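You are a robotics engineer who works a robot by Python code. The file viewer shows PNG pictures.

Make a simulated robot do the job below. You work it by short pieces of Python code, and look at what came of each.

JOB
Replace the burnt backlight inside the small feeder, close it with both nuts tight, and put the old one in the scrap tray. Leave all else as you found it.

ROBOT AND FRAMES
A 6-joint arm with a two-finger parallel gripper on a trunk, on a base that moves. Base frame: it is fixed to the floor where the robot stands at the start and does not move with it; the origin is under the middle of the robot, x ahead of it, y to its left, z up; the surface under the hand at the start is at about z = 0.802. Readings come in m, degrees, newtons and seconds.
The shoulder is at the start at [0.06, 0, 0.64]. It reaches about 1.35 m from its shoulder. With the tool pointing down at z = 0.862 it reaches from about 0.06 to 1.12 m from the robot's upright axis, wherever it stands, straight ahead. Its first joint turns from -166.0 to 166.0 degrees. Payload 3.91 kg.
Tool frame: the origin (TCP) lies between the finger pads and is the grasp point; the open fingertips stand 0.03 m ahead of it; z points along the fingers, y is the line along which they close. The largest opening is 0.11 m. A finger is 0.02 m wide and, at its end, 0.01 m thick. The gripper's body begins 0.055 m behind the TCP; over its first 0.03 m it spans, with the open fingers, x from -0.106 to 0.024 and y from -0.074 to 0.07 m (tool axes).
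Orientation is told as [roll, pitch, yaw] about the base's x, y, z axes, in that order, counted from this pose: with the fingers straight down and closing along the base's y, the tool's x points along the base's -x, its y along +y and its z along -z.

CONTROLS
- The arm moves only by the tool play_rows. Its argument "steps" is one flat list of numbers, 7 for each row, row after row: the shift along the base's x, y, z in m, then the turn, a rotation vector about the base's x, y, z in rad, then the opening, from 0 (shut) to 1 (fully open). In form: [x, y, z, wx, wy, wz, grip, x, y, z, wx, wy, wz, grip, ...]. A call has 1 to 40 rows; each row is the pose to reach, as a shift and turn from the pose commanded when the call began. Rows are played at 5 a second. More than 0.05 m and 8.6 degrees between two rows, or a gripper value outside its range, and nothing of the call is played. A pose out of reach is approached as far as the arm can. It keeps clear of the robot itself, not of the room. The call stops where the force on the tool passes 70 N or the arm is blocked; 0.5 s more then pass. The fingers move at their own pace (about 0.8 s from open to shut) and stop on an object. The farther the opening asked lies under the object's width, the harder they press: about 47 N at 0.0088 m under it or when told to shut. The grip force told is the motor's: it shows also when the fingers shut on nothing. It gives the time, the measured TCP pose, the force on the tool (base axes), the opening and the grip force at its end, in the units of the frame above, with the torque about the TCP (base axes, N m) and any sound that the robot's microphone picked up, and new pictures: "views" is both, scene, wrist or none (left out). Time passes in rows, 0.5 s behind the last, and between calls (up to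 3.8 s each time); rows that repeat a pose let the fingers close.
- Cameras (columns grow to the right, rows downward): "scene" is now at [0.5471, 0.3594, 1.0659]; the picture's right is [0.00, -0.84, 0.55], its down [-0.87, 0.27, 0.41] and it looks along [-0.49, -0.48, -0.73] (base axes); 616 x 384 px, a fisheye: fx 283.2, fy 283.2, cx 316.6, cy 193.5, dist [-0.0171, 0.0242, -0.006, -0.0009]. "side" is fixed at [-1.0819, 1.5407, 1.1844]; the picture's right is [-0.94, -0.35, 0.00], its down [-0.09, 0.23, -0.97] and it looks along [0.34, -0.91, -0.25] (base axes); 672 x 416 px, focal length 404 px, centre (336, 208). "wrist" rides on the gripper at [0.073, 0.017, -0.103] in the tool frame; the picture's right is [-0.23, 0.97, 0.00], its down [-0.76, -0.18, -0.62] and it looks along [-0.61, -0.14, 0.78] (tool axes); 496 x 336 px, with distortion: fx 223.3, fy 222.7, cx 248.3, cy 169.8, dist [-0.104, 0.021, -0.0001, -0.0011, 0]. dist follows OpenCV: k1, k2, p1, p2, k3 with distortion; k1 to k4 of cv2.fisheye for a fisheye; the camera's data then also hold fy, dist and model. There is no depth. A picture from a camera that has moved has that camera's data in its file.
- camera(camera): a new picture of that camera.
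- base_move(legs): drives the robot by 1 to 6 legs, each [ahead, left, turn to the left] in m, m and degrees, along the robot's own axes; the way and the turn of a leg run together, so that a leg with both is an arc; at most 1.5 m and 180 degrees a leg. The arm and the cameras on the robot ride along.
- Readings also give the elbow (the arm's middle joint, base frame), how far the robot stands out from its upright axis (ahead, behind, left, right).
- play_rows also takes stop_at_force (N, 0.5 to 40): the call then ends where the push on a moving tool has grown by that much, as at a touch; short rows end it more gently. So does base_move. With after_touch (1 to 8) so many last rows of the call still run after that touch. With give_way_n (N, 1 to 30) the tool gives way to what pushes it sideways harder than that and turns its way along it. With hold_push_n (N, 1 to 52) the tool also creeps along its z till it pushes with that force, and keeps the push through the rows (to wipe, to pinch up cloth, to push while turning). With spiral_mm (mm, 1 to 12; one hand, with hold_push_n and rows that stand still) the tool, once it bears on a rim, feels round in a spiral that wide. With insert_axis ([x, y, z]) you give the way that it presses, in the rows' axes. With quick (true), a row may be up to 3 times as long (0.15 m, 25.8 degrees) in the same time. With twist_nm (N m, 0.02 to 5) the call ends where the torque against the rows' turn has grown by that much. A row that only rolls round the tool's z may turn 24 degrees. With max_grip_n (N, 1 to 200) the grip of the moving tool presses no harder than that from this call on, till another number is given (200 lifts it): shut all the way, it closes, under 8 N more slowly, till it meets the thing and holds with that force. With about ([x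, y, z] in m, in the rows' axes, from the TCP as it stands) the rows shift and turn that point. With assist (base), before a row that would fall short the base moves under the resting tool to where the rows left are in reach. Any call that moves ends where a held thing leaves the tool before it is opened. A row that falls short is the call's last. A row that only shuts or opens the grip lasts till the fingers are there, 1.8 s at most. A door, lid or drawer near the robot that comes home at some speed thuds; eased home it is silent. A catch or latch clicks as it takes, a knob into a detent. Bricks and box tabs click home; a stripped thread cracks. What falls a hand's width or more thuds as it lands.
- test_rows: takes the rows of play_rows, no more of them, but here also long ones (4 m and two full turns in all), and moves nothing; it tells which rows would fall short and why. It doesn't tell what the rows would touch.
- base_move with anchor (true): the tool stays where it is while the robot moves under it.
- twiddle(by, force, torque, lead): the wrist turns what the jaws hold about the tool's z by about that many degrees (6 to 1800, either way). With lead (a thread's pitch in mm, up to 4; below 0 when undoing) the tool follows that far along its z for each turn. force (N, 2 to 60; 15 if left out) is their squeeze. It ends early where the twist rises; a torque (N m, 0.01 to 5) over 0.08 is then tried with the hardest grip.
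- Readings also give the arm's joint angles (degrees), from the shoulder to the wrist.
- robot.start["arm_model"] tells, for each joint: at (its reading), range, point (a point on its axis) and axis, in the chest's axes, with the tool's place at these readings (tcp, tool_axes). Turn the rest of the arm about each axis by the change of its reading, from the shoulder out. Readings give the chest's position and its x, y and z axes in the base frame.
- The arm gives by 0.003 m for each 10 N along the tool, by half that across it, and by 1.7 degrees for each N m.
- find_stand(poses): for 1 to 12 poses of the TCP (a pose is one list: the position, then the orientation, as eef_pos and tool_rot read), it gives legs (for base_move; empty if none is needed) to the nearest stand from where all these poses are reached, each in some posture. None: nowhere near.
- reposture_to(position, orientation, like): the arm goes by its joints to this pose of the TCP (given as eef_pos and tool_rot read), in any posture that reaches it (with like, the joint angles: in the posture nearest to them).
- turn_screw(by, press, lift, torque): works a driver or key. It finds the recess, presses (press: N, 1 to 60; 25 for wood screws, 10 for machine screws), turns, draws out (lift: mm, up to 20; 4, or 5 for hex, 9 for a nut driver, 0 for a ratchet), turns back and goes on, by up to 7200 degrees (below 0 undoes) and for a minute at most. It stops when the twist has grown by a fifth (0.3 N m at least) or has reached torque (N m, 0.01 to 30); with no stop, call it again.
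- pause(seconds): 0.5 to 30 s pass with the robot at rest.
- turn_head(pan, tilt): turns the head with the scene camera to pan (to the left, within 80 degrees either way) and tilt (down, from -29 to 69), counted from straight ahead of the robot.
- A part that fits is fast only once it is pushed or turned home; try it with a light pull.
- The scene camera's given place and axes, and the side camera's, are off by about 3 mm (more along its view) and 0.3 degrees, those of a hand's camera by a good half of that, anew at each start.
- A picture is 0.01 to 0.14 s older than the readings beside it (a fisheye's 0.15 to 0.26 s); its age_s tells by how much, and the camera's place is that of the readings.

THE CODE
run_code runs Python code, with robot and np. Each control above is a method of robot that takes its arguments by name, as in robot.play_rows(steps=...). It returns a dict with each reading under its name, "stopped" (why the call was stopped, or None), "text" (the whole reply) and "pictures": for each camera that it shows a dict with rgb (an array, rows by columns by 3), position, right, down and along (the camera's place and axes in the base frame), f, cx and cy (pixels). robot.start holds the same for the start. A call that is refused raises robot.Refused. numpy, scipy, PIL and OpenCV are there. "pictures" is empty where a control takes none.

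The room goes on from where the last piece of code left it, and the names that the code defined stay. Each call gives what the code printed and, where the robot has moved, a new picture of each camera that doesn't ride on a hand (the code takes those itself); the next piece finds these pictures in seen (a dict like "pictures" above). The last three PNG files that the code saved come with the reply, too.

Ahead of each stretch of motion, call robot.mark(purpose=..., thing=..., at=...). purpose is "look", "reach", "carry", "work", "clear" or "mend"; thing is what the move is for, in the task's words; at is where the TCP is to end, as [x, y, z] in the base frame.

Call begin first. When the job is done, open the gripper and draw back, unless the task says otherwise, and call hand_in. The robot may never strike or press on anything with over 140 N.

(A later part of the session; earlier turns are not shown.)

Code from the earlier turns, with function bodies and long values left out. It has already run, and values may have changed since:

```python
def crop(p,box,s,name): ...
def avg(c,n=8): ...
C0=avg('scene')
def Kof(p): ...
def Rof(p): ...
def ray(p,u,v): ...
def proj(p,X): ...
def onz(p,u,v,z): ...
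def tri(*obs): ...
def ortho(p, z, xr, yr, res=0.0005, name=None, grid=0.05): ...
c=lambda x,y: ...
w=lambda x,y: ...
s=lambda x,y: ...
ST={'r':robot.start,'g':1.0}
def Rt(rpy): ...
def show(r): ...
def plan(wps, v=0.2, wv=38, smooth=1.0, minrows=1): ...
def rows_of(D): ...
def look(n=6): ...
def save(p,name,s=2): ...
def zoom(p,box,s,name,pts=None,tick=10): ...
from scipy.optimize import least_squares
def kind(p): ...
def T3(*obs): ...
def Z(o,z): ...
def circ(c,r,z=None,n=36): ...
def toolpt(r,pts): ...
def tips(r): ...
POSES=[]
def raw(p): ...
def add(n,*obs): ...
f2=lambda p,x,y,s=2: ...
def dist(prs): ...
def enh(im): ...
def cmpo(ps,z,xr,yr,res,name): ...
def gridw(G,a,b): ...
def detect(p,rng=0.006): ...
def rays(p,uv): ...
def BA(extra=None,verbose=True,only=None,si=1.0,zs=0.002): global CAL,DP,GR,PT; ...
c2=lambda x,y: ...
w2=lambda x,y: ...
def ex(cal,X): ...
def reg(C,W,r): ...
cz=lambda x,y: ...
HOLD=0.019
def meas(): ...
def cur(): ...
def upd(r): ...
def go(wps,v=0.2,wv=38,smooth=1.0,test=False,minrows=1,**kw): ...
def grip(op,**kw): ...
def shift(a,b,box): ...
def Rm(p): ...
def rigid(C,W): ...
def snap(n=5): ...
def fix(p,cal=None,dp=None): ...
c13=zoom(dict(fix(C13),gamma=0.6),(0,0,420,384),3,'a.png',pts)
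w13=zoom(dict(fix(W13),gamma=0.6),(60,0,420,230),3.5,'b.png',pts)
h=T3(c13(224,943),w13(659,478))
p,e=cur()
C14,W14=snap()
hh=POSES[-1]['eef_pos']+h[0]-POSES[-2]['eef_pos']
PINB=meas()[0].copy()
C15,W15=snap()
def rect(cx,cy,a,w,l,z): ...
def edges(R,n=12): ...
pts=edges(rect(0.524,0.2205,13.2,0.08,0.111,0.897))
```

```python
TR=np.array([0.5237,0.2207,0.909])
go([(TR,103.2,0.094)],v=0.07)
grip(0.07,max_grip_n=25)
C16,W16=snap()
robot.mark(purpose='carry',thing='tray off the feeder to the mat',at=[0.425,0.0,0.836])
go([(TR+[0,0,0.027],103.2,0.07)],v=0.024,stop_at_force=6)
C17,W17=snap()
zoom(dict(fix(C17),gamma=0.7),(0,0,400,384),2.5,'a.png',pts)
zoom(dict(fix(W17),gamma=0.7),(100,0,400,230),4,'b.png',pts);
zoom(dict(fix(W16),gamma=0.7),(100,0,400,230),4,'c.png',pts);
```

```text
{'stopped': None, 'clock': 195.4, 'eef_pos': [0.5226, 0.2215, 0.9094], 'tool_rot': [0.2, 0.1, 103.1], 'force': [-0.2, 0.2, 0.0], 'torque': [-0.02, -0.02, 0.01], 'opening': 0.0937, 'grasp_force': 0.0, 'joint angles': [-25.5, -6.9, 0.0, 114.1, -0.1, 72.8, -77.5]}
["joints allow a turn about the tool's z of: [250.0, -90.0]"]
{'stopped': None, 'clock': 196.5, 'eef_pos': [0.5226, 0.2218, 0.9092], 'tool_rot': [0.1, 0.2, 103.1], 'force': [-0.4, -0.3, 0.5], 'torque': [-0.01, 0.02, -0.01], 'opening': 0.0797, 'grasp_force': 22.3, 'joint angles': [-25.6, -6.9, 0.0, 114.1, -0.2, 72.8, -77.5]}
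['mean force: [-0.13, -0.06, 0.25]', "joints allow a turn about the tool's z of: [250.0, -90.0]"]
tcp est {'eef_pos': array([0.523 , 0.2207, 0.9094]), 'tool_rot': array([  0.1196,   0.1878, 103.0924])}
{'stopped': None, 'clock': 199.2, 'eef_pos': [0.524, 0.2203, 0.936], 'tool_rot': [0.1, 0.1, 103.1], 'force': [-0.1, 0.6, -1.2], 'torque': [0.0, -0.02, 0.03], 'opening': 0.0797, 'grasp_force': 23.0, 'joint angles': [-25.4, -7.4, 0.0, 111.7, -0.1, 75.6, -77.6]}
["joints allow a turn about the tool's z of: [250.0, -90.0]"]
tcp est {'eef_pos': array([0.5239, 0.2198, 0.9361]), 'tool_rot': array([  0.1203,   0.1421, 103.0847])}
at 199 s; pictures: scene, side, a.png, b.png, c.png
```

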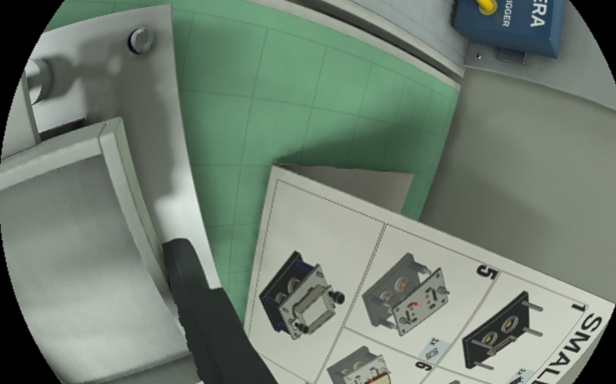

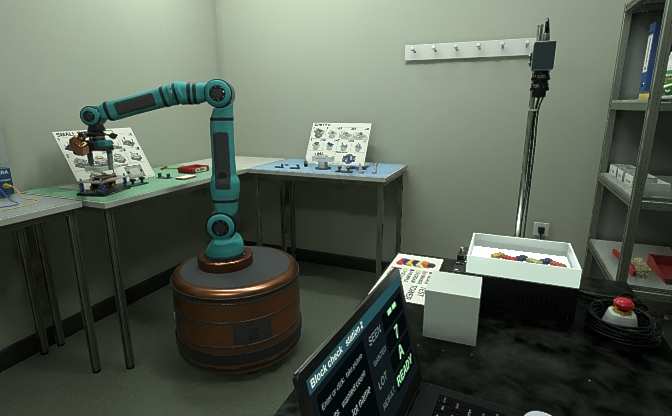

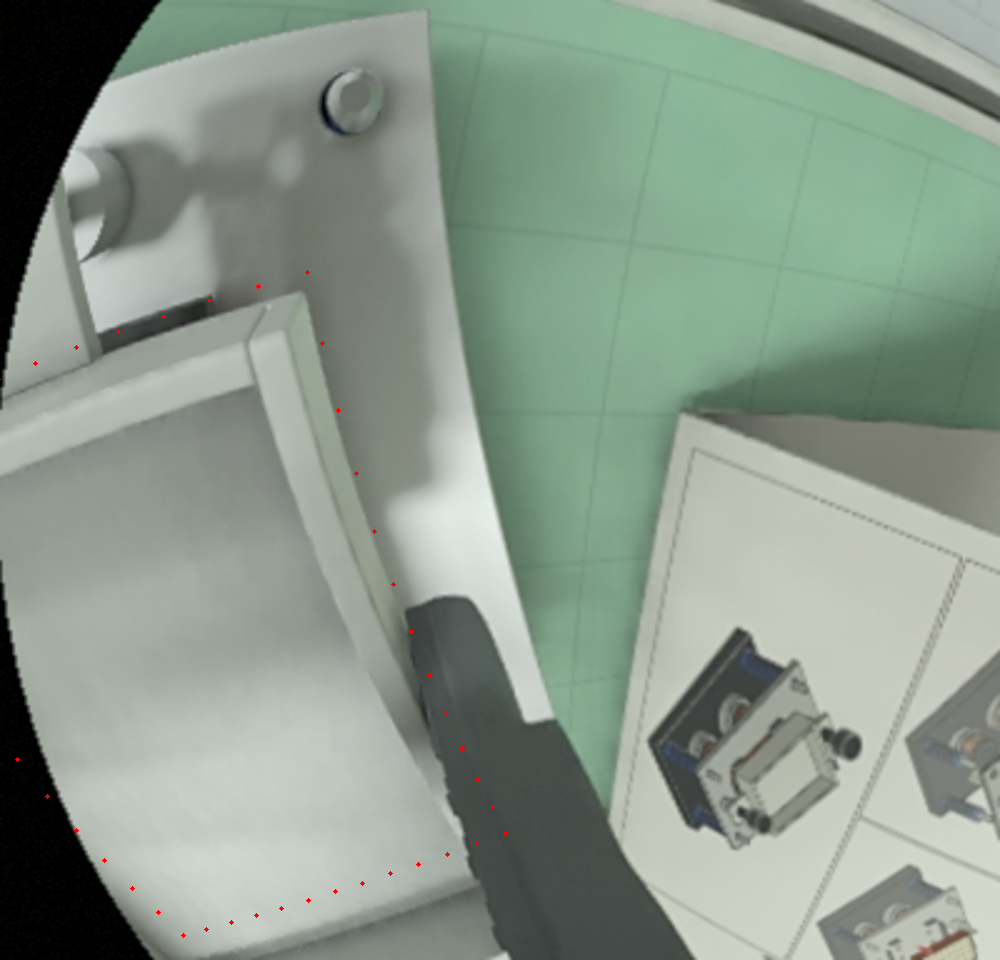

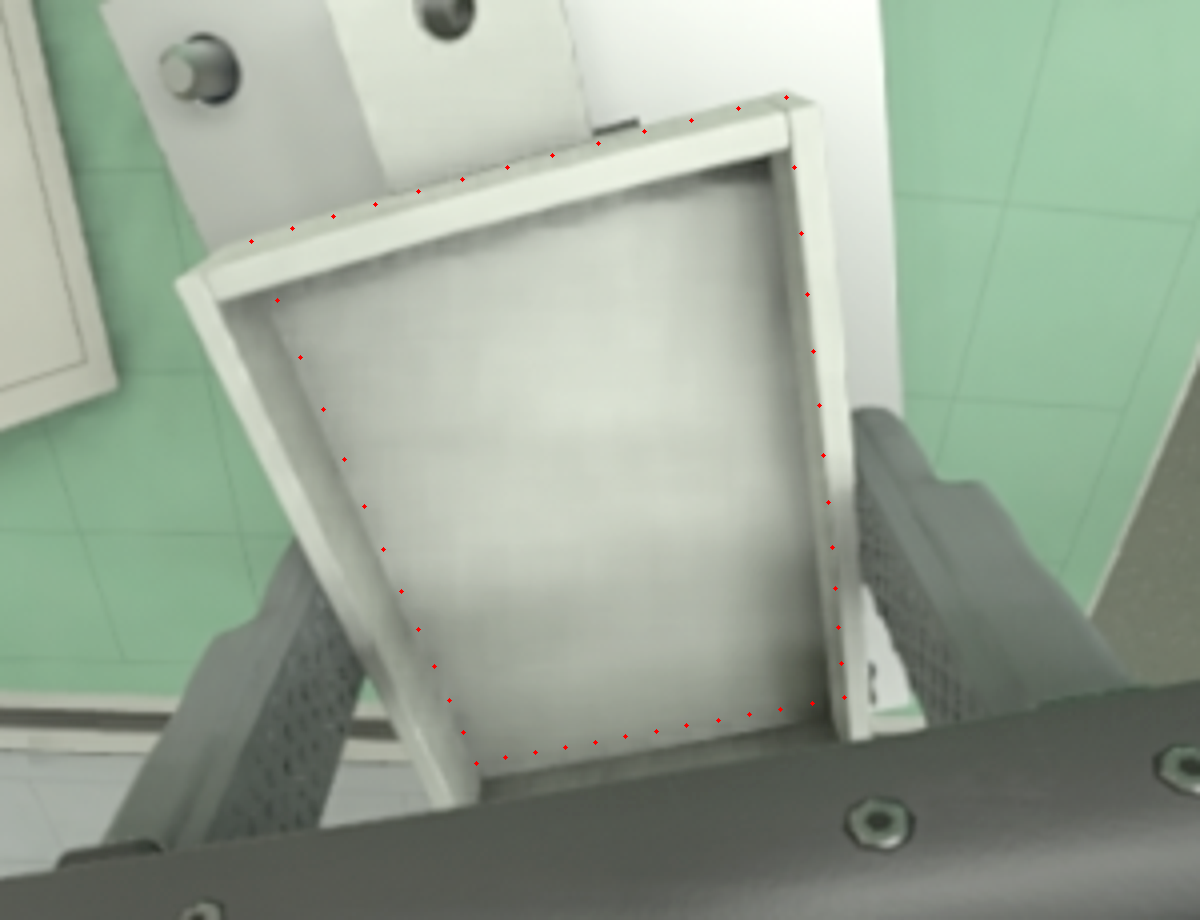

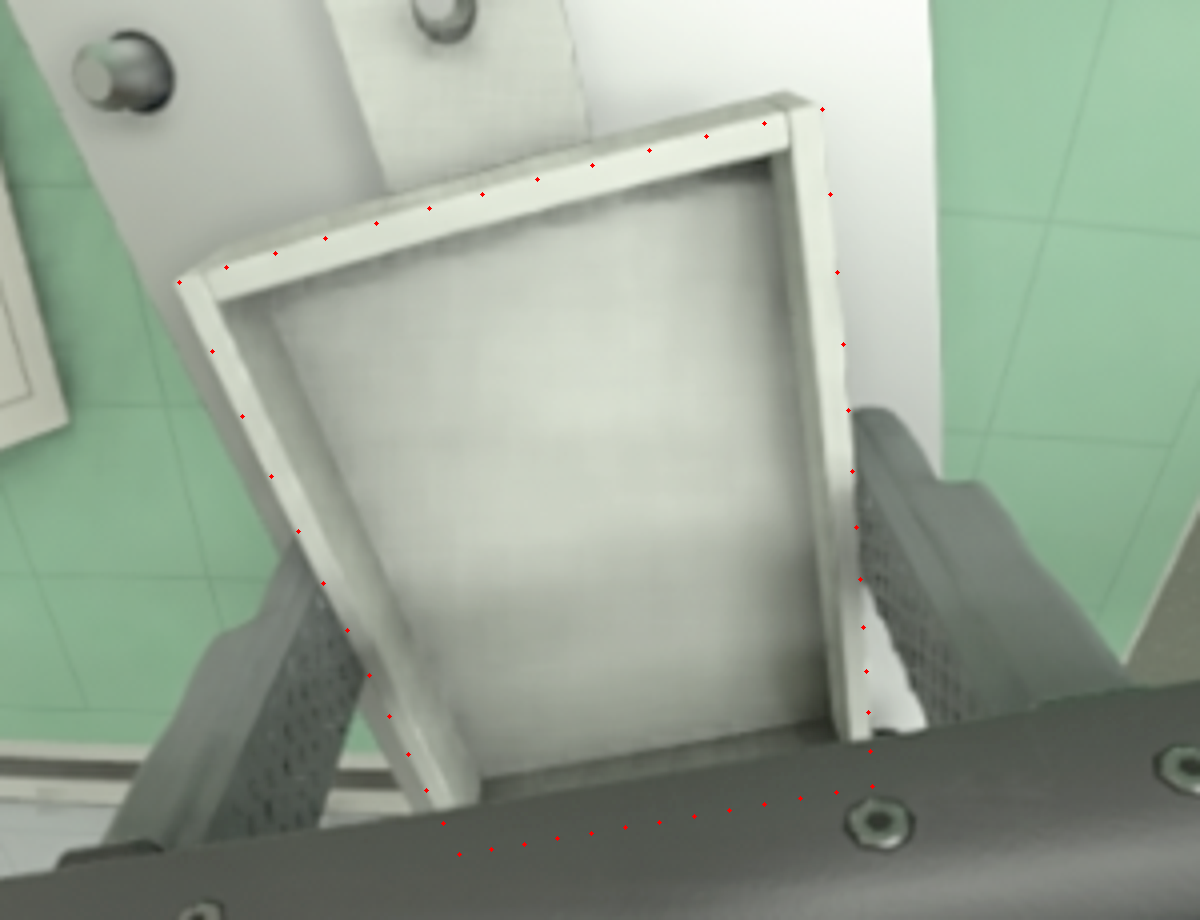

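```python
go([(TR+[0,0,0.045],103.2,0.07,0.1),([0.425,-0.005,0.945],103.2,0.07,0.22),([0.425,-0.005,0.846],103.2,0.07,0.15)])
r=go([([0.425,-0.005,0.829],103.2,0.07)],v=0.015,stop_at_force=4)
TRP=meas()[0].copy()
C18,W18=snap()
save(C18,'a.png'); save(W18,'b.png',2.5)
```

```text
{'stopped': None, 'clock': 202.2, 'eef_pos': [0.4258, -0.0052, 0.8455], 'tool_rot': [-0.1, 0.0, 103.0], 'force': [-0.4, 0.1, -1.5], 'torque': [0.01, 0.01, -0.01], 'opening': 0.0797, 'grasp_force': 22.6, 'joint angles': [1.0, -20.3, 0.0, 132.1, -0.1, 68.0, -104.1]}
["joints allow a turn about the tool's z of: [270.0, -60.0]"]
{'stopped': "stopped in row 8: the force on the tool changed by as much as was asked; the commanded pose now lies on the row's line, as far along as the tool got", 'clock': 204.4, 'eef_pos': [0.425, -0.0064, 0.8322], 'tool_rot': [0.0, 0.0, 103.0], 'force': [-0.2, 0.3, -0.1], 'torque': [0.02, 0.03, -0.04], 'opening': 0.0797, 'grasp_force': 22.1, 'joint angles': [1.0, -19.8, 0.0, 133.3, -0.1, 66.4, -104.1]}
["joints allow a turn about the tool's z of: [270.0, -60.0]", "stopped in row 8: the force on the tool changed by as much as was asked; the commanded pose now lies on the row's line, as far along as the tool got"]
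tcp est {'eef_pos': array([ 0.4244, -0.0068,  0.8323]), 'tool_rot': array([ -0.0404,   0.0349, 103.0857])}
at 204 s; pictures: scene, side, a.png, b.png
```

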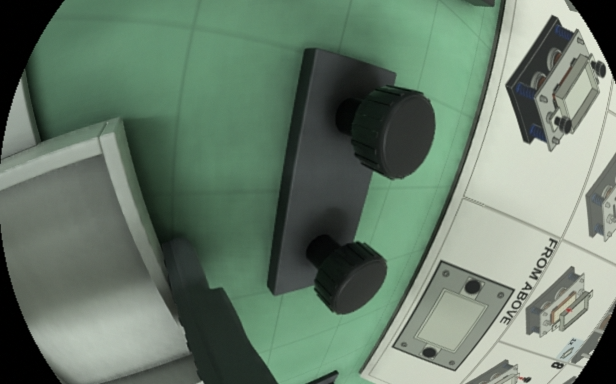

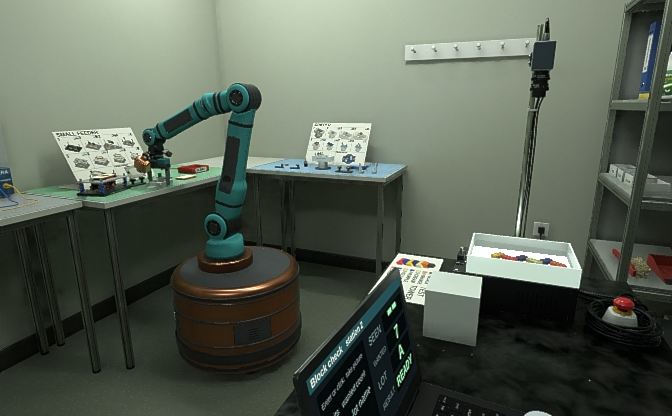

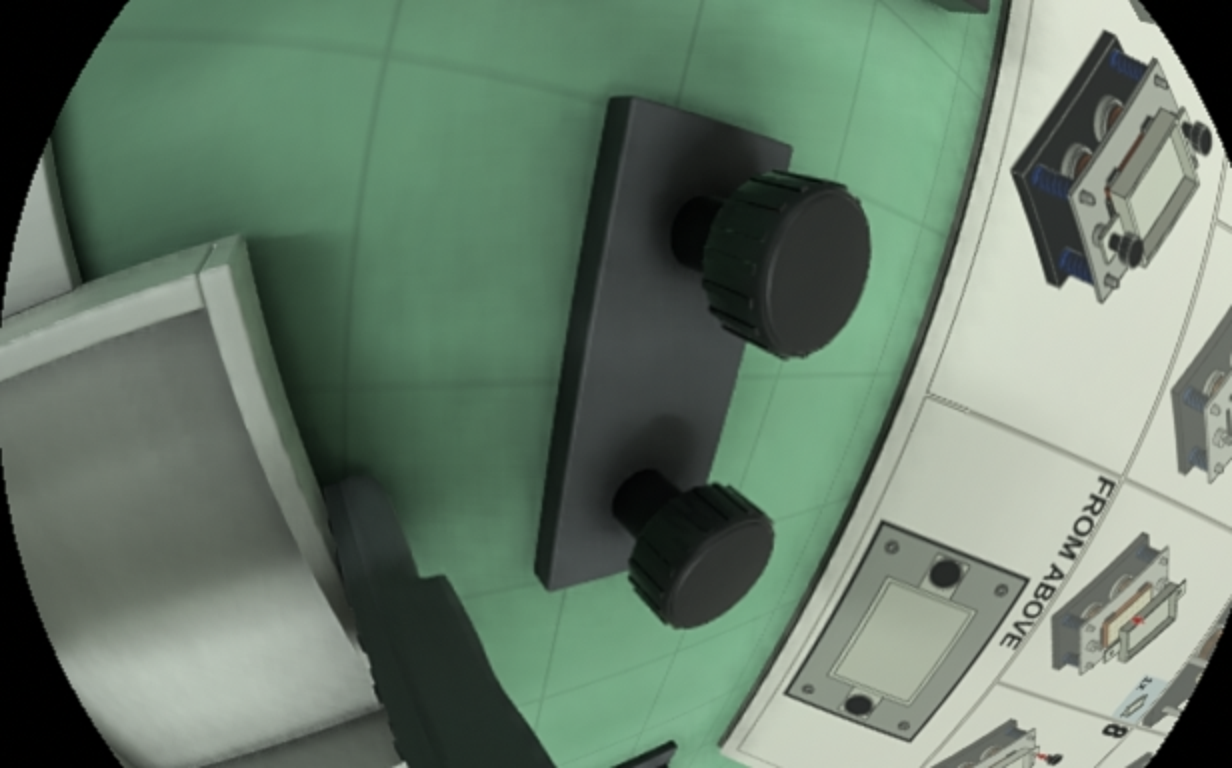

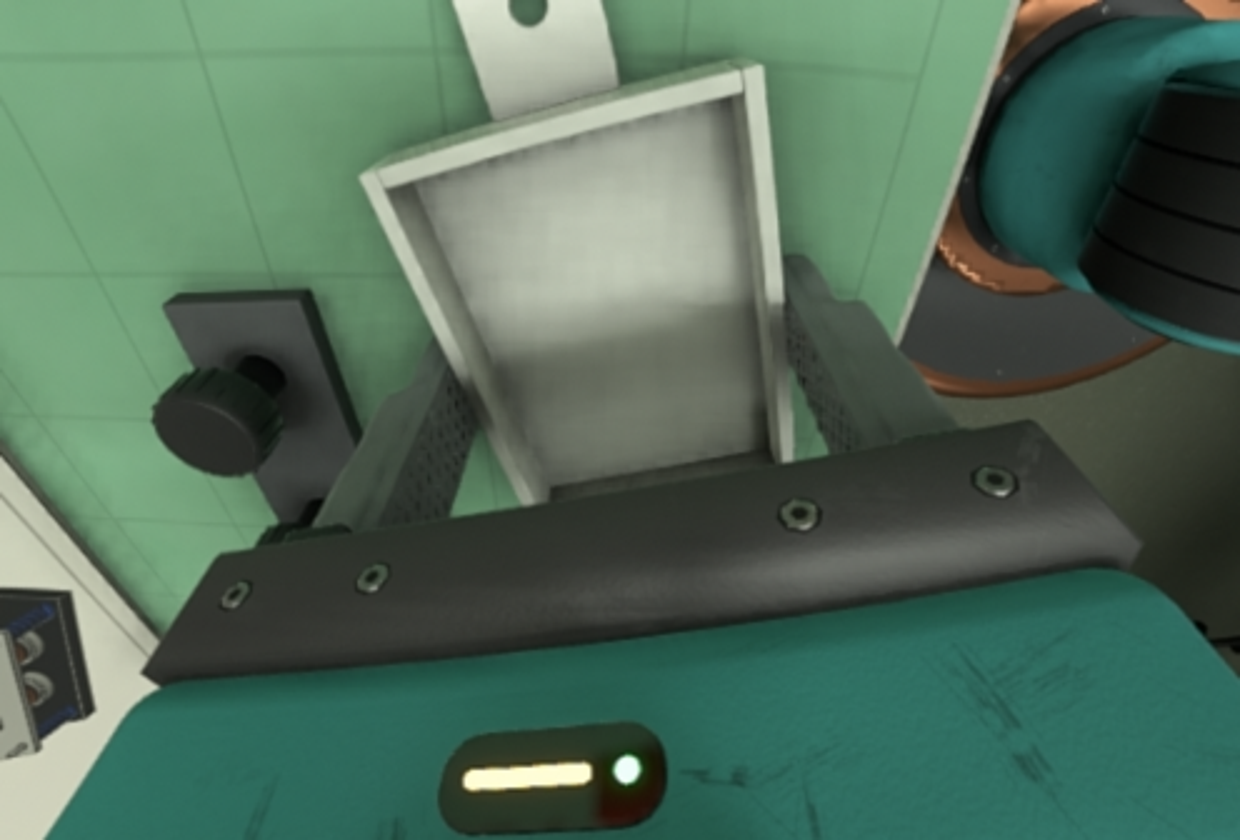

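```python
TRP=POSES[-1]['eef_pos'].copy()
robot.mark(purpose='clear',thing='tray on the mat',at=[0.425,-0.006,0.88])
grip(0.094)
robot.mark(purpose='reach',thing='burnt backlight',at=[0.524,0.2205,0.898])
go([([TRP[0],TRP[1],0.89],103.2,0.094,0.12),([0.44,0.03,0.95],103.2,0.09),([0.524,0.2205,0.955],103.2,0.08),([0.524,0.2205,0.93],103.2,0.08,0.08)])
```

```text
{'stopped': None, 'clock': 204.9, 'eef_pos': [0.4249, -0.0066, 0.8322], 'tool_rot': [0.0, -0.1, 103.0], 'force': [-0.3, -1.0, -0.4], 'torque': [0.02, 0.0, -0.04], 'opening': 0.0935, 'grasp_force': 0.0, 'joint angles': [1.0, -19.8, 0.0, 133.3, -0.1, 66.5, -104.1]}
['mean force: [0.31, 0.12, -0.03]', "joints allow a turn about the tool's z of: [270.0, -60.0]"]
{'stopped': None, 'clock': 208.0, 'eef_pos': [0.5232, 0.222, 0.9304], 'tool_rot': [-0.1, 0.0, 103.5], 'force': [0.1, -0.3, -1.1], 'torque': [0.01, 0.02, 0.0], 'opening': 0.081, 'grasp_force': 0.0, 'joint angles': [-25.6, -7.3, 0.0, 112.4, -0.1, 74.7, -77.9]}
["joints allow a turn about the tool's z of: [250.0, -90.0]"]
at 208 s; pictures: scene, side
```

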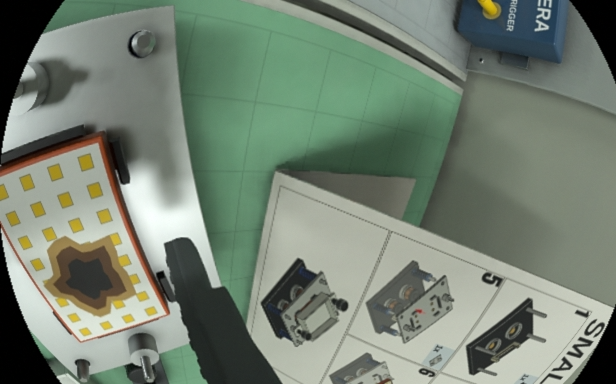

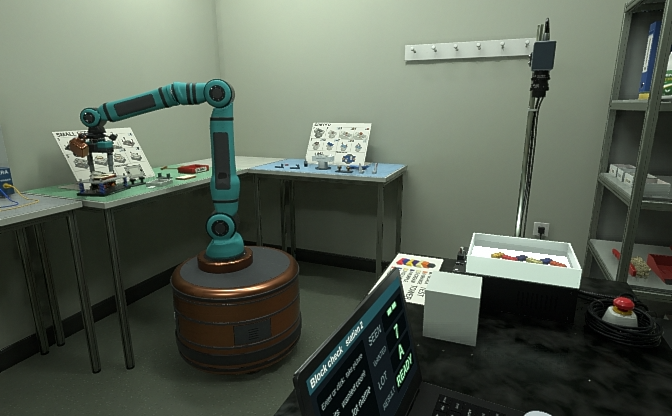

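```python
C19,W19=snap()
c19=zoom(dict(fix(C19),gamma=0.7),(0,0,300,384),3.2,'a.png')
w19=zoom(dict(fix(W19),gamma=0.7),(120,0,380,210),5,'b.png');
```

```text
tcp est {'eef_pos': array([0.5236, 0.2215, 0.9301]), 'tool_rot': array([ -0.0659,   0.0211, 103.5349])}
at 208 s; pictures: a.png, b.png
```

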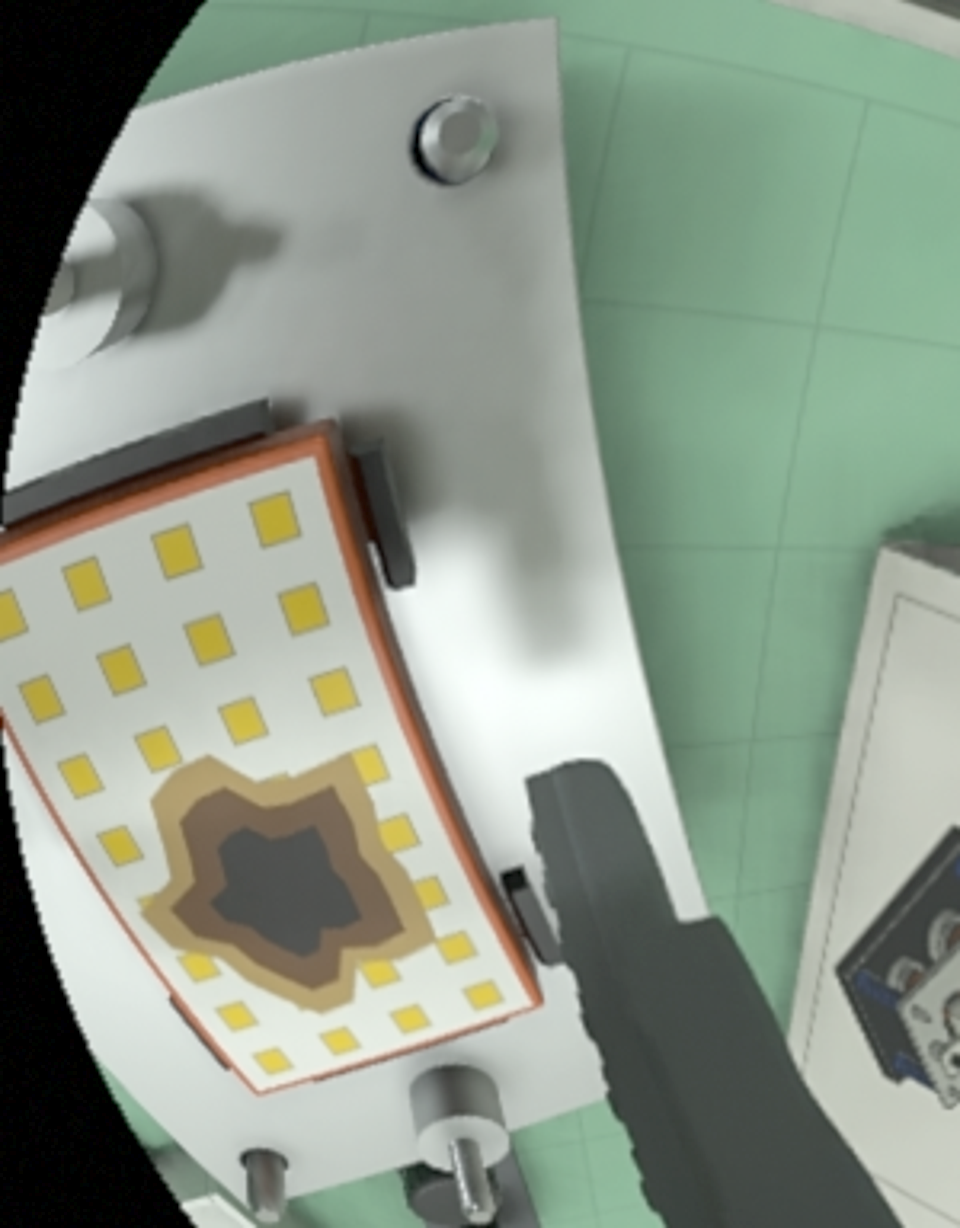

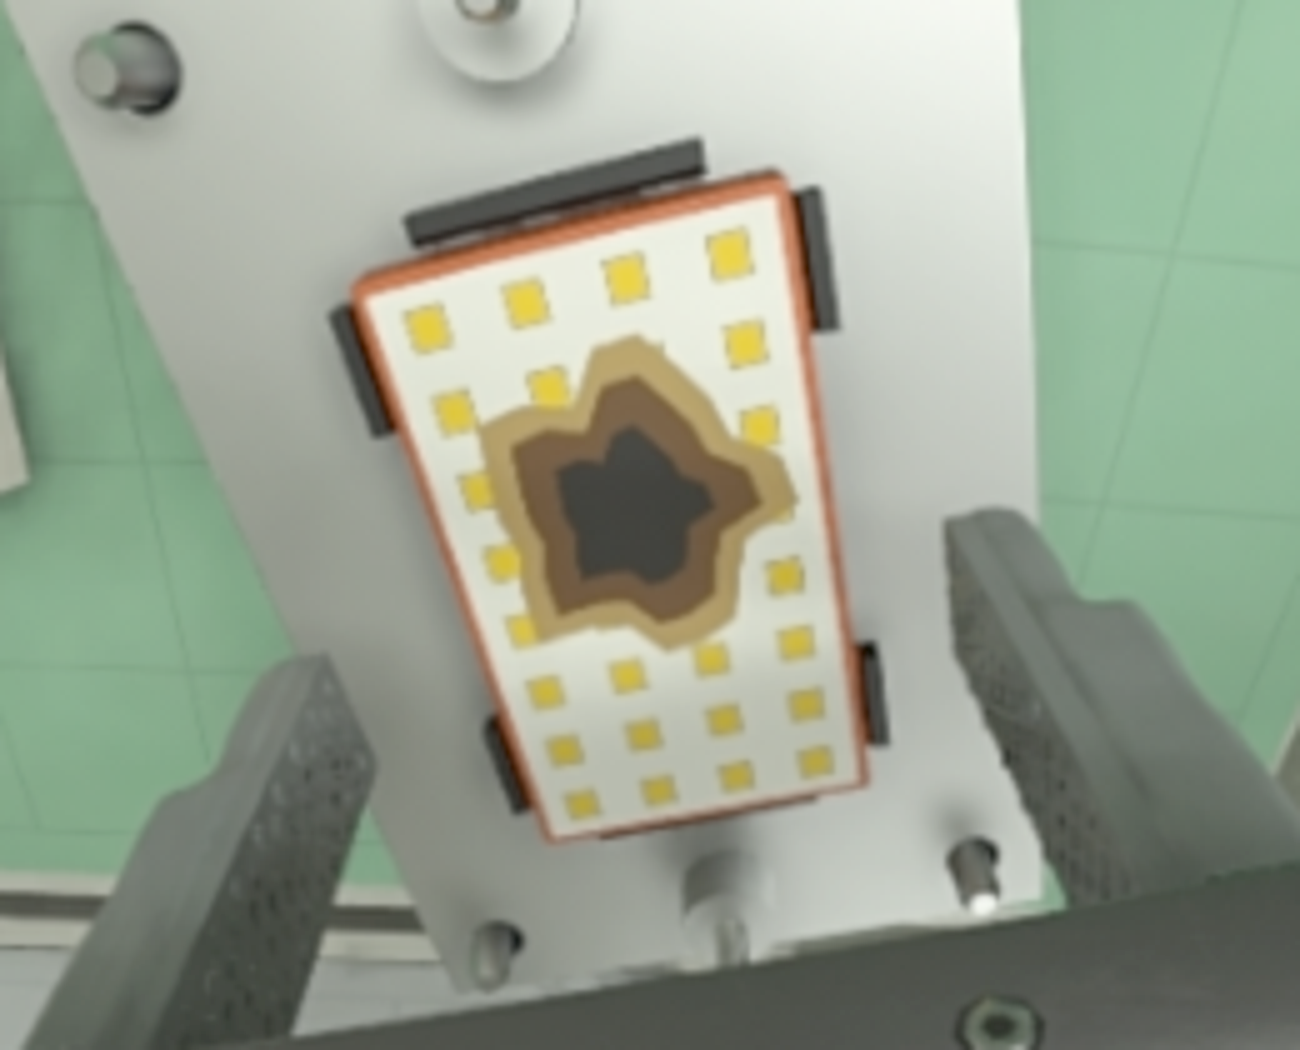

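```python
for n,a,b in [('led00',(274,518),(582,804)),('led03',(483,994),(428,328)),('led33',(271,1061),(729,254)),('c4',(328,433),(548,845)),('c3',(545,1002),(351,291)),('c2',(256,1095),(789,180)),('guide',(413,584),(484,721)),('guide2',(267,402),(600,838)),('studB',(479,1212),(482,2)),('post4',(463,133),(487,972))]:
    print(n,T3(c19(*a),w19(*b)))
from scipy import ndimage as ndi
def leds(p):
    im=p['rgb'].astype(float); R,G,B=im[...,0],im[...,1],im[...,2]
    y=(np.minimum(R,G*1.15)-B)/(G+10); m=(y>0.33)&(G>0.78*R)&(R>0.95*G)&(G>50)
    lab,n=ndi.label(m); out=[]
    for i,sl in enumerate(ndi.find_objects(lab)):
        k=lab==i+1; a=k.sum()
        if 5<=a<900:
            k=ndi.binary_dilation(k,iterations=1); wgt=np.clip((R+G)/2-B-20,0,None)*k; cy,cx=ndi.center_of_mass(wgt); out.append([cx,cy,a])
    return np.array(out).reshape(-1,3)
LP=[0.012,0.0104]
def ledpts(x,LP):
    a,b=np.meshgrid((np.arange(4)-1.5)*LP[0],(np.arange(9)-4)*LP[1]); L=np.stack([a.ravel(),b.ravel(),0*a.ravel()],1)
    return x[:3]+Rt(x[3:6]).apply(L)
def fitboard(ps,x0,LP,free=False,gate=(5,3,1.5)):
    qs=[fix(p) for p in ps]; ds=[leds(p) for p in ps]; x=np.r_[x0,LP].astype(float)
    for g in gate:
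        M=[]
        for q,d in zip(qs,ds):
            if len(d)==0: continue
            uv=proj(q,ledpts(x,x[6:])); D=np.linalg.norm(uv[:,None]-d[None,:,:2],axis=2); j=D.argmin(1); ok=D.min(1)<g; M.append((q,np.where(ok)[0],d[j[ok],:2]))
        def res(x): return np.concatenate([(proj(q,ledpts(x,x[6:])[i])-uv).ravel() for q,i,uv in M]+[(x[6:]-LP)*(10 if free else 1e6),(x[3:5]-x0[3:5])*0.5])
        so=least_squares(res,x,loss='soft_l1',f_scale=0.4,x_scale=[.001]*3+[1]*3+[.001]*2); x=so.x
    print('board',x,[len(m[1]) for m in M],'rms',np.sqrt(np.mean(so.fun**2)).round(2)); return x
a=T3(c19(274,518),w19(582,804))[0]; b=T3(c19(483,994),w19(428,328))[0]; c_=T3(c19(271,1061),w19(729,254))[0]
LP=[np.linalg.norm(b-c_)/3,np.linalg.norm(a-b)/8]
XB=fitboard([C19,W19],np.r_[(a+c_)/2,0,0,13.2],LP,True); LP=XB[6:]
ortho(fix(W19),0.872,(0.45,0.6),(0.13,0.31),0.00016,'a.png',0.01)
ortho(fix(C19),0.872,(0.45,0.6),(0.13,0.31),0.00016,'b.png',0.01);
```

```text
led00 (array([0.534 , 0.2644, 0.876 ]), [0.0004, 0.0004])
led03 (array([0.5525, 0.1851, 0.876 ]), [0.0003, 0.0003])
led33 (array([0.5126, 0.1759, 0.8764]), [0.0006, 0.0006])
c4 (array([0.5407, 0.2739, 0.8753]), [0.0, 0.0])
c3 (array([0.5625, 0.1803, 0.8755]), [0.0002, 0.0002])
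c2 (array([0.506 , 0.167 , 0.8758]), [0.0001, 0.0001])
guide (array([0.5509, 0.2521, 0.8683]), [0.0004, 0.0004])
guide2 (array([0.5318, 0.2767, 0.8696]), [0.0002, 0.0002])
studB (array([0.5408, 0.1479, 0.8934]), [0.0002, 0.0002])
post4 (array([0.5544, 0.3077, 0.874 ]), [0.0003, 0.0003])
board [ 0.5235  0.2199  0.8763 -0.2182  0.1782 12.893   0.0136  0.0101] [5, 12] rms 0.48
at 208 s; pictures: a.png, b.png
```

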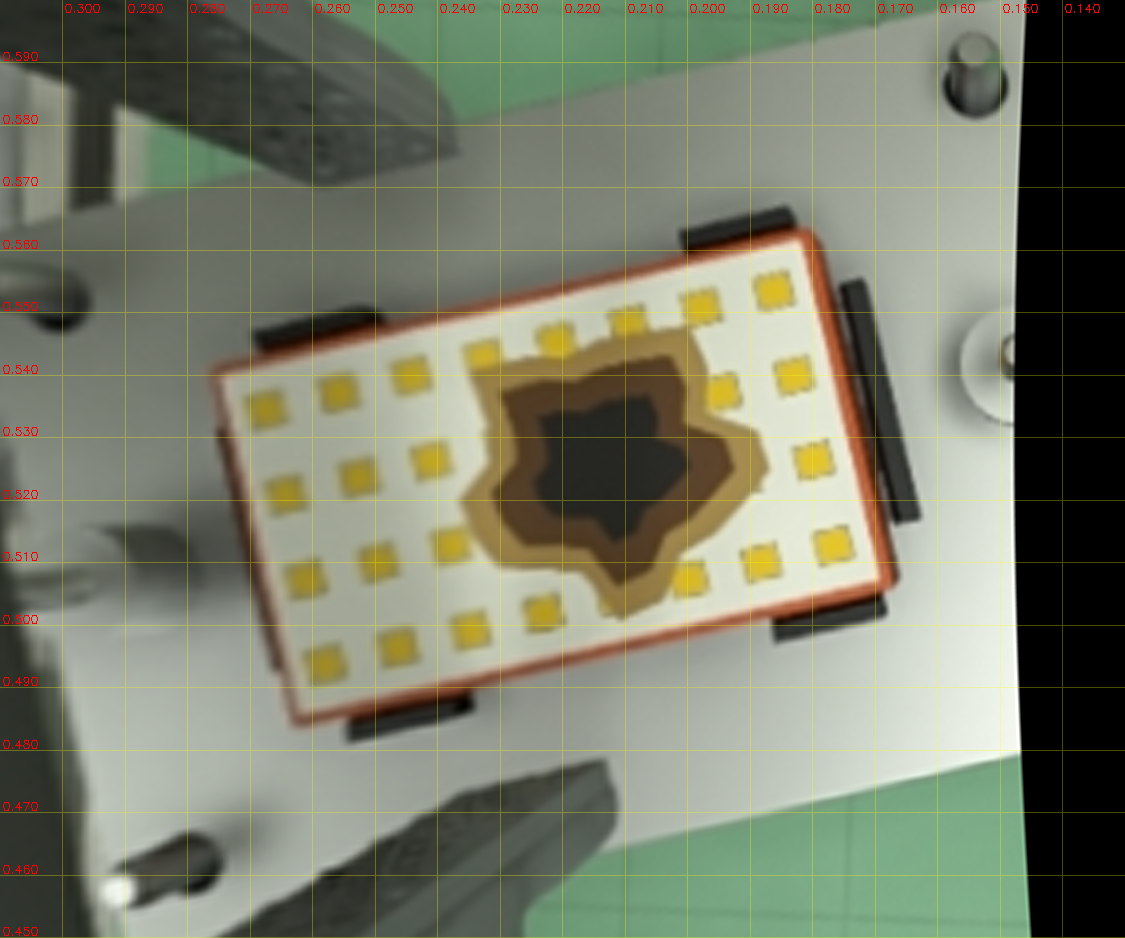

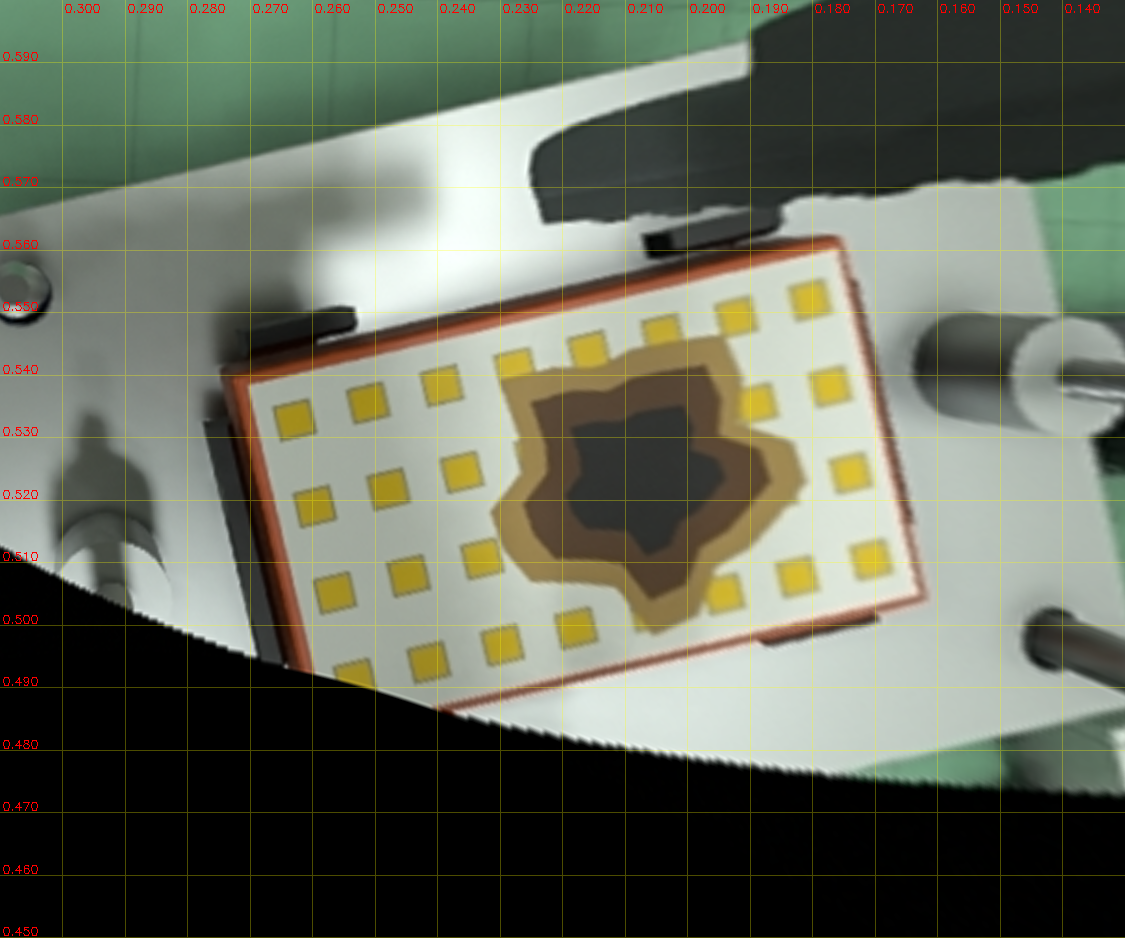

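```python
def ledpts(x,LP):
    a,b=np.meshgrid((np.arange(4)-1.5)*LP[0],(np.arange(8)-3.5)*LP[1]); L=np.stack([a.ravel(),b.ravel(),0*a.ravel()],1)
    return x[:3]+Rt(x[3:6]).apply(L)
XB=fitboard([C19,W19],np.r_[XB[:3],0,0,13],[0.0136,0.0116],True); LP=XB[6:]
BL=np.array([XB[0],XB[1],0.897]); YB=90+XB[5]
go([(BL,YB,0.07)],v=0.06)
grip(0.048,max_grip_n=25)
C20,W20=snap()
X20=fitboard([C20,W20],XB[:6],LP); print(X20[:3]-POSES[-1]['eef_pos'],X20[5]+90-POSES[-1]['tool_rot'][2])
robot.mark(purpose='carry',thing='burnt backlight to the scrap tray',at=[0.53,-0.37,0.84])
go([(BL+[0,0,0.015],YB,0.048)],v=0.024,stop_at_force=6)
C21,W21=snap()
X21=fitboard([C21,W21],XB[:6]+[0,0,0.015,0,0,0],LP); print(X21[:3]-POSES[-1]['eef_pos'],X21[5]+90-POSES[-1]['tool_rot'][2])
cs=zoom(dict(C0,gamma=0.7),(450,30,550,150),9,'a.png')
S1=avg('side'); ss=zoom(dict(S1,gamma=0.8),(150,145,230,195),14,'b.png')
zoom(dict(fix(W21),gamma=0.7),(120,0,380,210),4,'c.png');
```

```text
board [ 0.5232  0.2201  0.8764 -0.0951  0.1131 13.1705  0.0136  0.0116] [18, 17] rms 0.35
{'stopped': None, 'clock': 209.3, 'eef_pos': [0.5223, 0.2203, 0.8977], 'tool_rot': [0.1, 0.1, 103.7], 'force': [1.5, 0.8, 0.8], 'torque': [0.04, -0.11, 0.02], 'opening': 0.0704, 'grasp_force': 0.1, 'joint angles': [-25.6, -6.7, 0.0, 115.2, -0.1, 71.4, -78.0]}
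["joints allow a turn about the tool's z of: [250.0, -90.0]"]
{'stopped': None, 'clock': 210.3, 'eef_pos': [0.5223, 0.2199, 0.8979], 'tool_rot': [0.0, 0.1, 103.7], 'force': [0.3, 2.1, 3.7], 'torque': [0.02, -0.03, 0.0], 'opening': 0.0569, 'grasp_force': 23.5, 'joint angles': [-25.5, -6.7, 0.0, 115.2, -0.1, 71.4, -78.0]}
['mean force: [0.26, 0.46, 1.77]', "joints allow a turn about the tool's z of: [250.0, -90.0]"]
tcp est {'eef_pos': array([0.5225, 0.2199, 0.8974]), 'tool_rot': array([  0.0134,   0.0971, 103.6108])}
scipy/ndimage/_measurements.py:1550: RuntimeWarning: invalid value encountered in scalar divide
  results = [sum_labels(input * grids[dir].astype(float), labels, index) / normalizer
board [ 0.5236  0.2196  0.876  -0.0266  0.0715 13.3822  0.0136  0.0116] [0, 17] rms 0.03
[ 0.001  -0.0003 -0.0214] -0.2286431300489653
{'stopped': None, 'clock': 211.7, 'eef_pos': [0.5231, 0.2201, 0.911], 'tool_rot': [0.1, 0.1, 103.6], 'force': [-0.2, -0.1, -0.7], 'torque': [0.03, 0.0, 0.02], 'opening': 0.0569, 'grasp_force': 22.2, 'joint angles': [-25.6, -7.0, 0.0, 114.0, -0.1, 73.0, -77.9]}
["joints allow a turn about the tool's z of: [250.0, -90.0]"]
tcp est {'eef_pos': array([0.5229, 0.2207, 0.9116]), 'tool_rot': array([  0.1051,   0.1052, 103.5493])}
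board [ 0.5234  0.2204  0.8906 -0.3826  0.0141 13.704   0.0136  0.0116] [10, 17] rms 0.66
[ 0.0005 -0.0003 -0.021 ] 0.1547228581031561
at 212 s; pictures: scene, side, a.png, b.png, c.png
```

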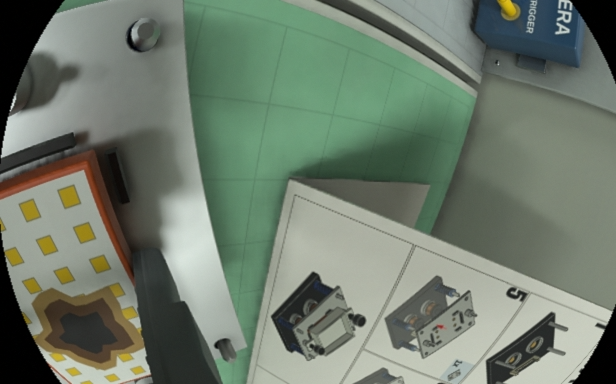

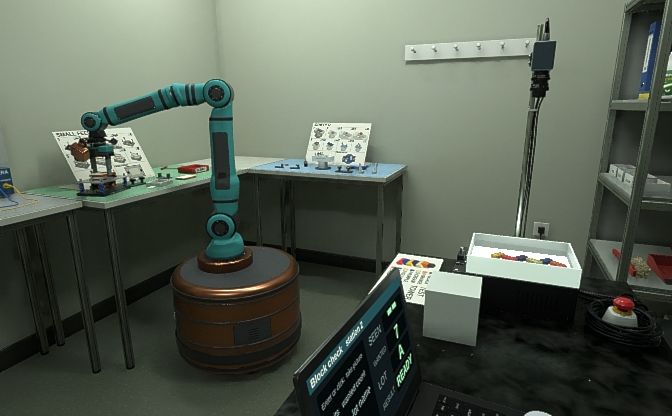

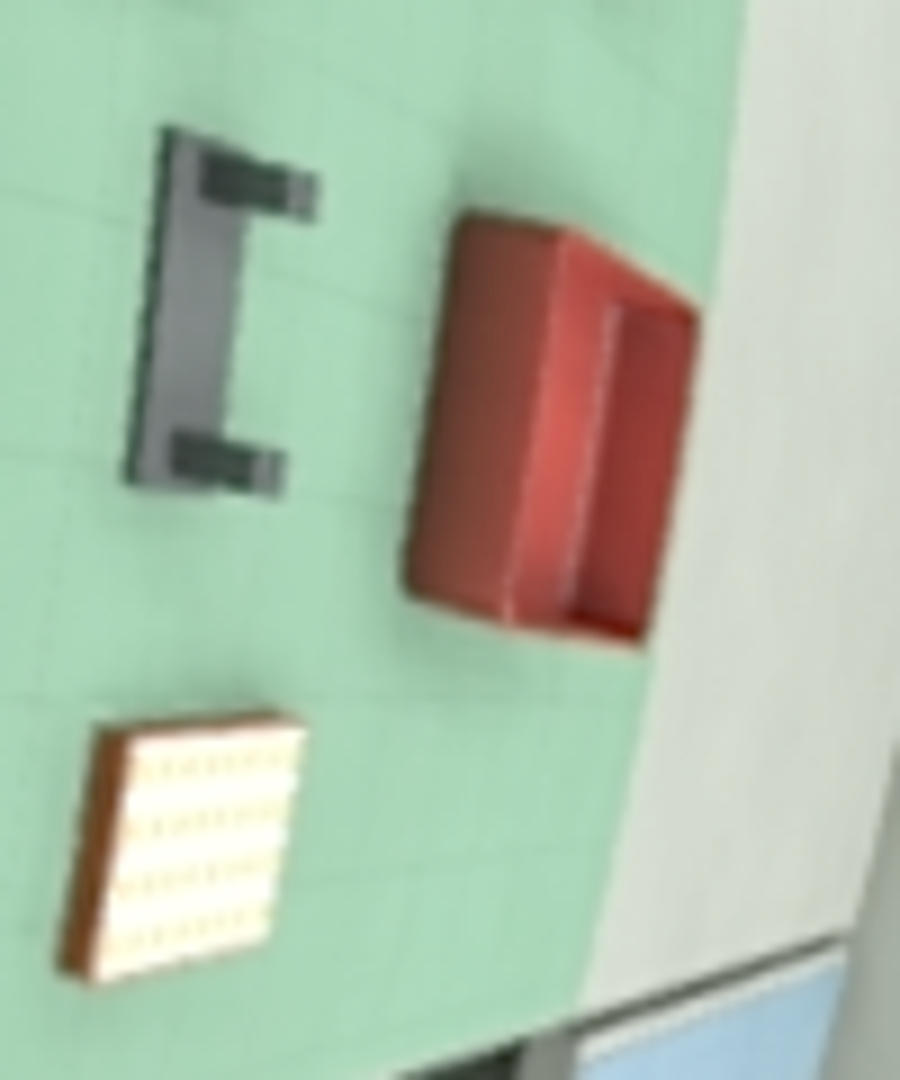

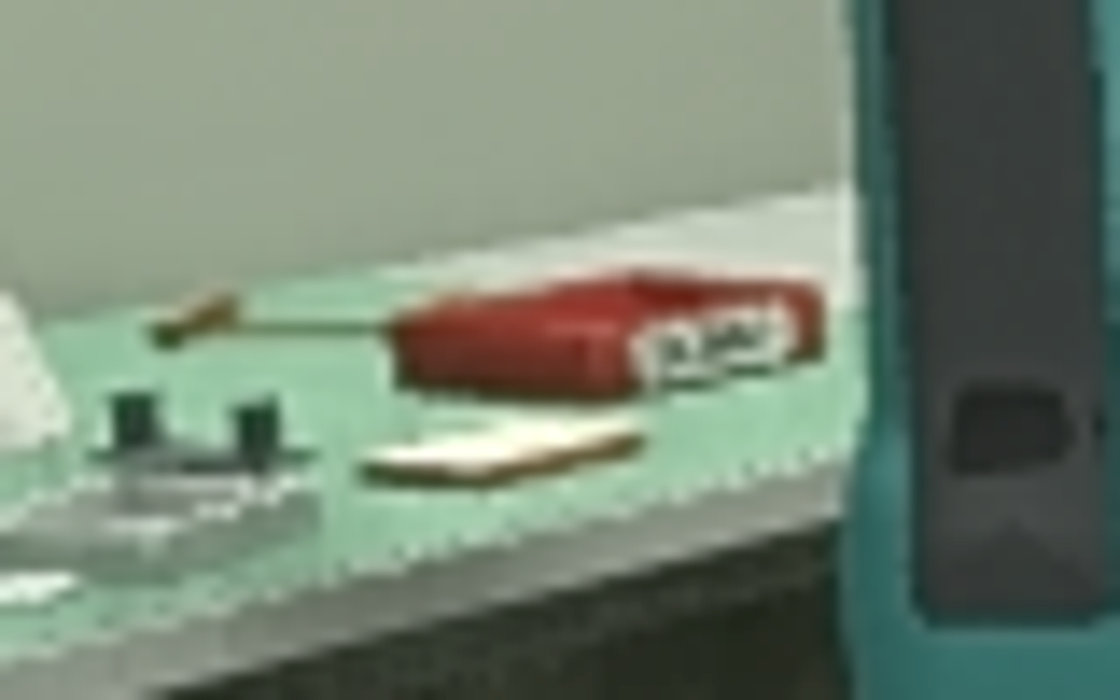

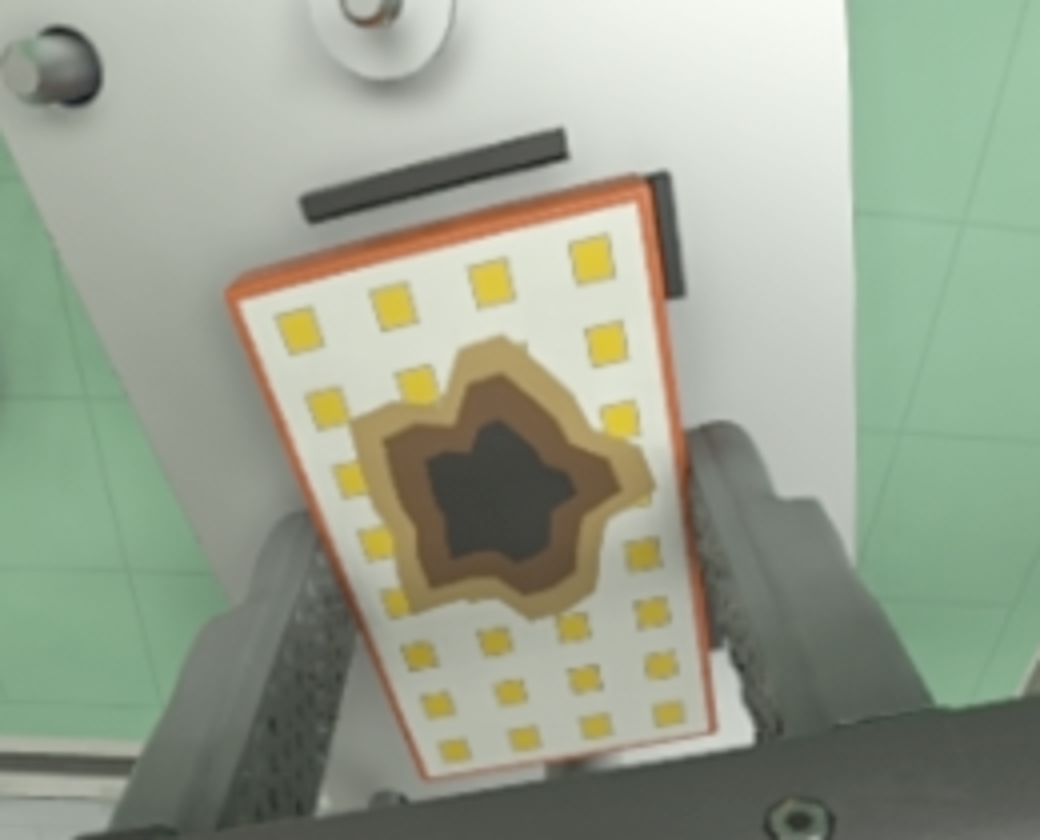

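```python
print('bottom',Z(cs(457,212),0.802),Z(cs(402,595),0.802))
for z in (0.83,0.835,0.84):
    Rr=np.array([Z(cs(*q),z) for q in [(563,224),(703,310),(645,650),(504,627)]]); print(z,Rr[:,:2].ravel(),Rr.mean(0))
NBc=np.array([Z(cs(*q),0.813) for q in [(128,728),(308,717),(266,946),(88,988)]]); print(NBc,NBc.mean(0))
Rr=np.array([Z(cs(*q),0.835) for q in [(563,224),(703,310),(645,650),(504,627)]]); SC=Rr.mean(0)
go([(BL+[0,0,0.06],YB,0.048,0.12),([SC[0],SC[1]+0.1,0.957],93,0.048,0.235),([SC[0],SC[1],0.94],90,0.048,0.2),([SC[0],SC[1],0.90],90,0.048,0.12)])
```

```text
bottom [ 0.5869 -0.3262  0.802 ] [ 0.4813 -0.3206  0.802 ]
0.83 [ 0.5896 -0.334   0.5804 -0.4827  0.4708 -0.4741  0.4797 -0.3295] [ 0.5301 -0.4051  0.83  ]
0.835 [ 0.5888 -0.3193  0.5798 -0.4649  0.4725 -0.4565  0.4812 -0.315 ] [ 0.5306 -0.3889  0.835 ]
0.84 [ 0.588  -0.3047  0.5792 -0.4471  0.4742 -0.4389  0.4827 -0.3004] [ 0.531  -0.3728  0.84  ]
[[ 0.4562 -0.1426  0.813 ]
 [ 0.4538 -0.2413  0.813 ]
 [ 0.3947 -0.2405  0.813 ]
 [ 0.397  -0.1438  0.813 ]] [ 0.4254 -0.1921  0.813 ]
{'stopped': None, 'clock': 216.6, 'eef_pos': [0.5307, -0.3891, 0.8987], 'tool_rot': [-0.2, -0.2, 90.0], 'force': [0.6, -0.1, -0.5], 'torque': [0.04, 0.0, 0.03], 'opening': 0.0569, 'grasp_force': 22.3, 'joint angles': [39.7, 2.5, 0.0, 105.4, 0.2, 71.9, -129.9]}
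["joints allow a turn about the tool's z of: [300.0, -40.0]"]
at 217 s; pictures: scene, side
```

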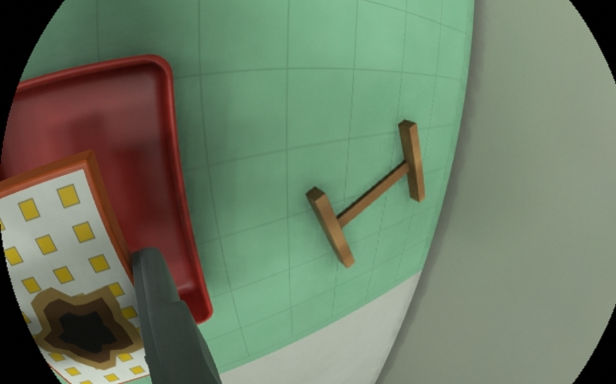

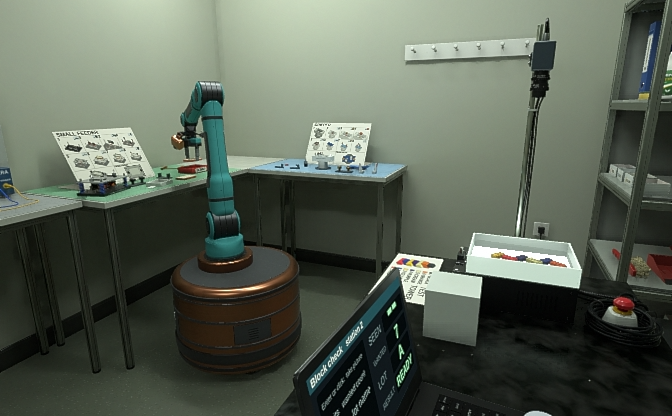

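```python
C22,W22=snap()
pts=edges(Rr)
c22=zoom(dict(fix(C22),gamma=0.7),(0,0,616,384),2,'a.png',pts)
w22=zoom(dict(fix(W22),gamma=0.7),(0,0,496,336),2.5,'b.png',pts);
```

```text
tcp est {'eef_pos': array([ 0.5301, -0.3892,  0.8994]), 'tool_rot': array([-0.1799, -0.1004, 90.0832])}
at 217 s; pictures: a.png, b.png
```

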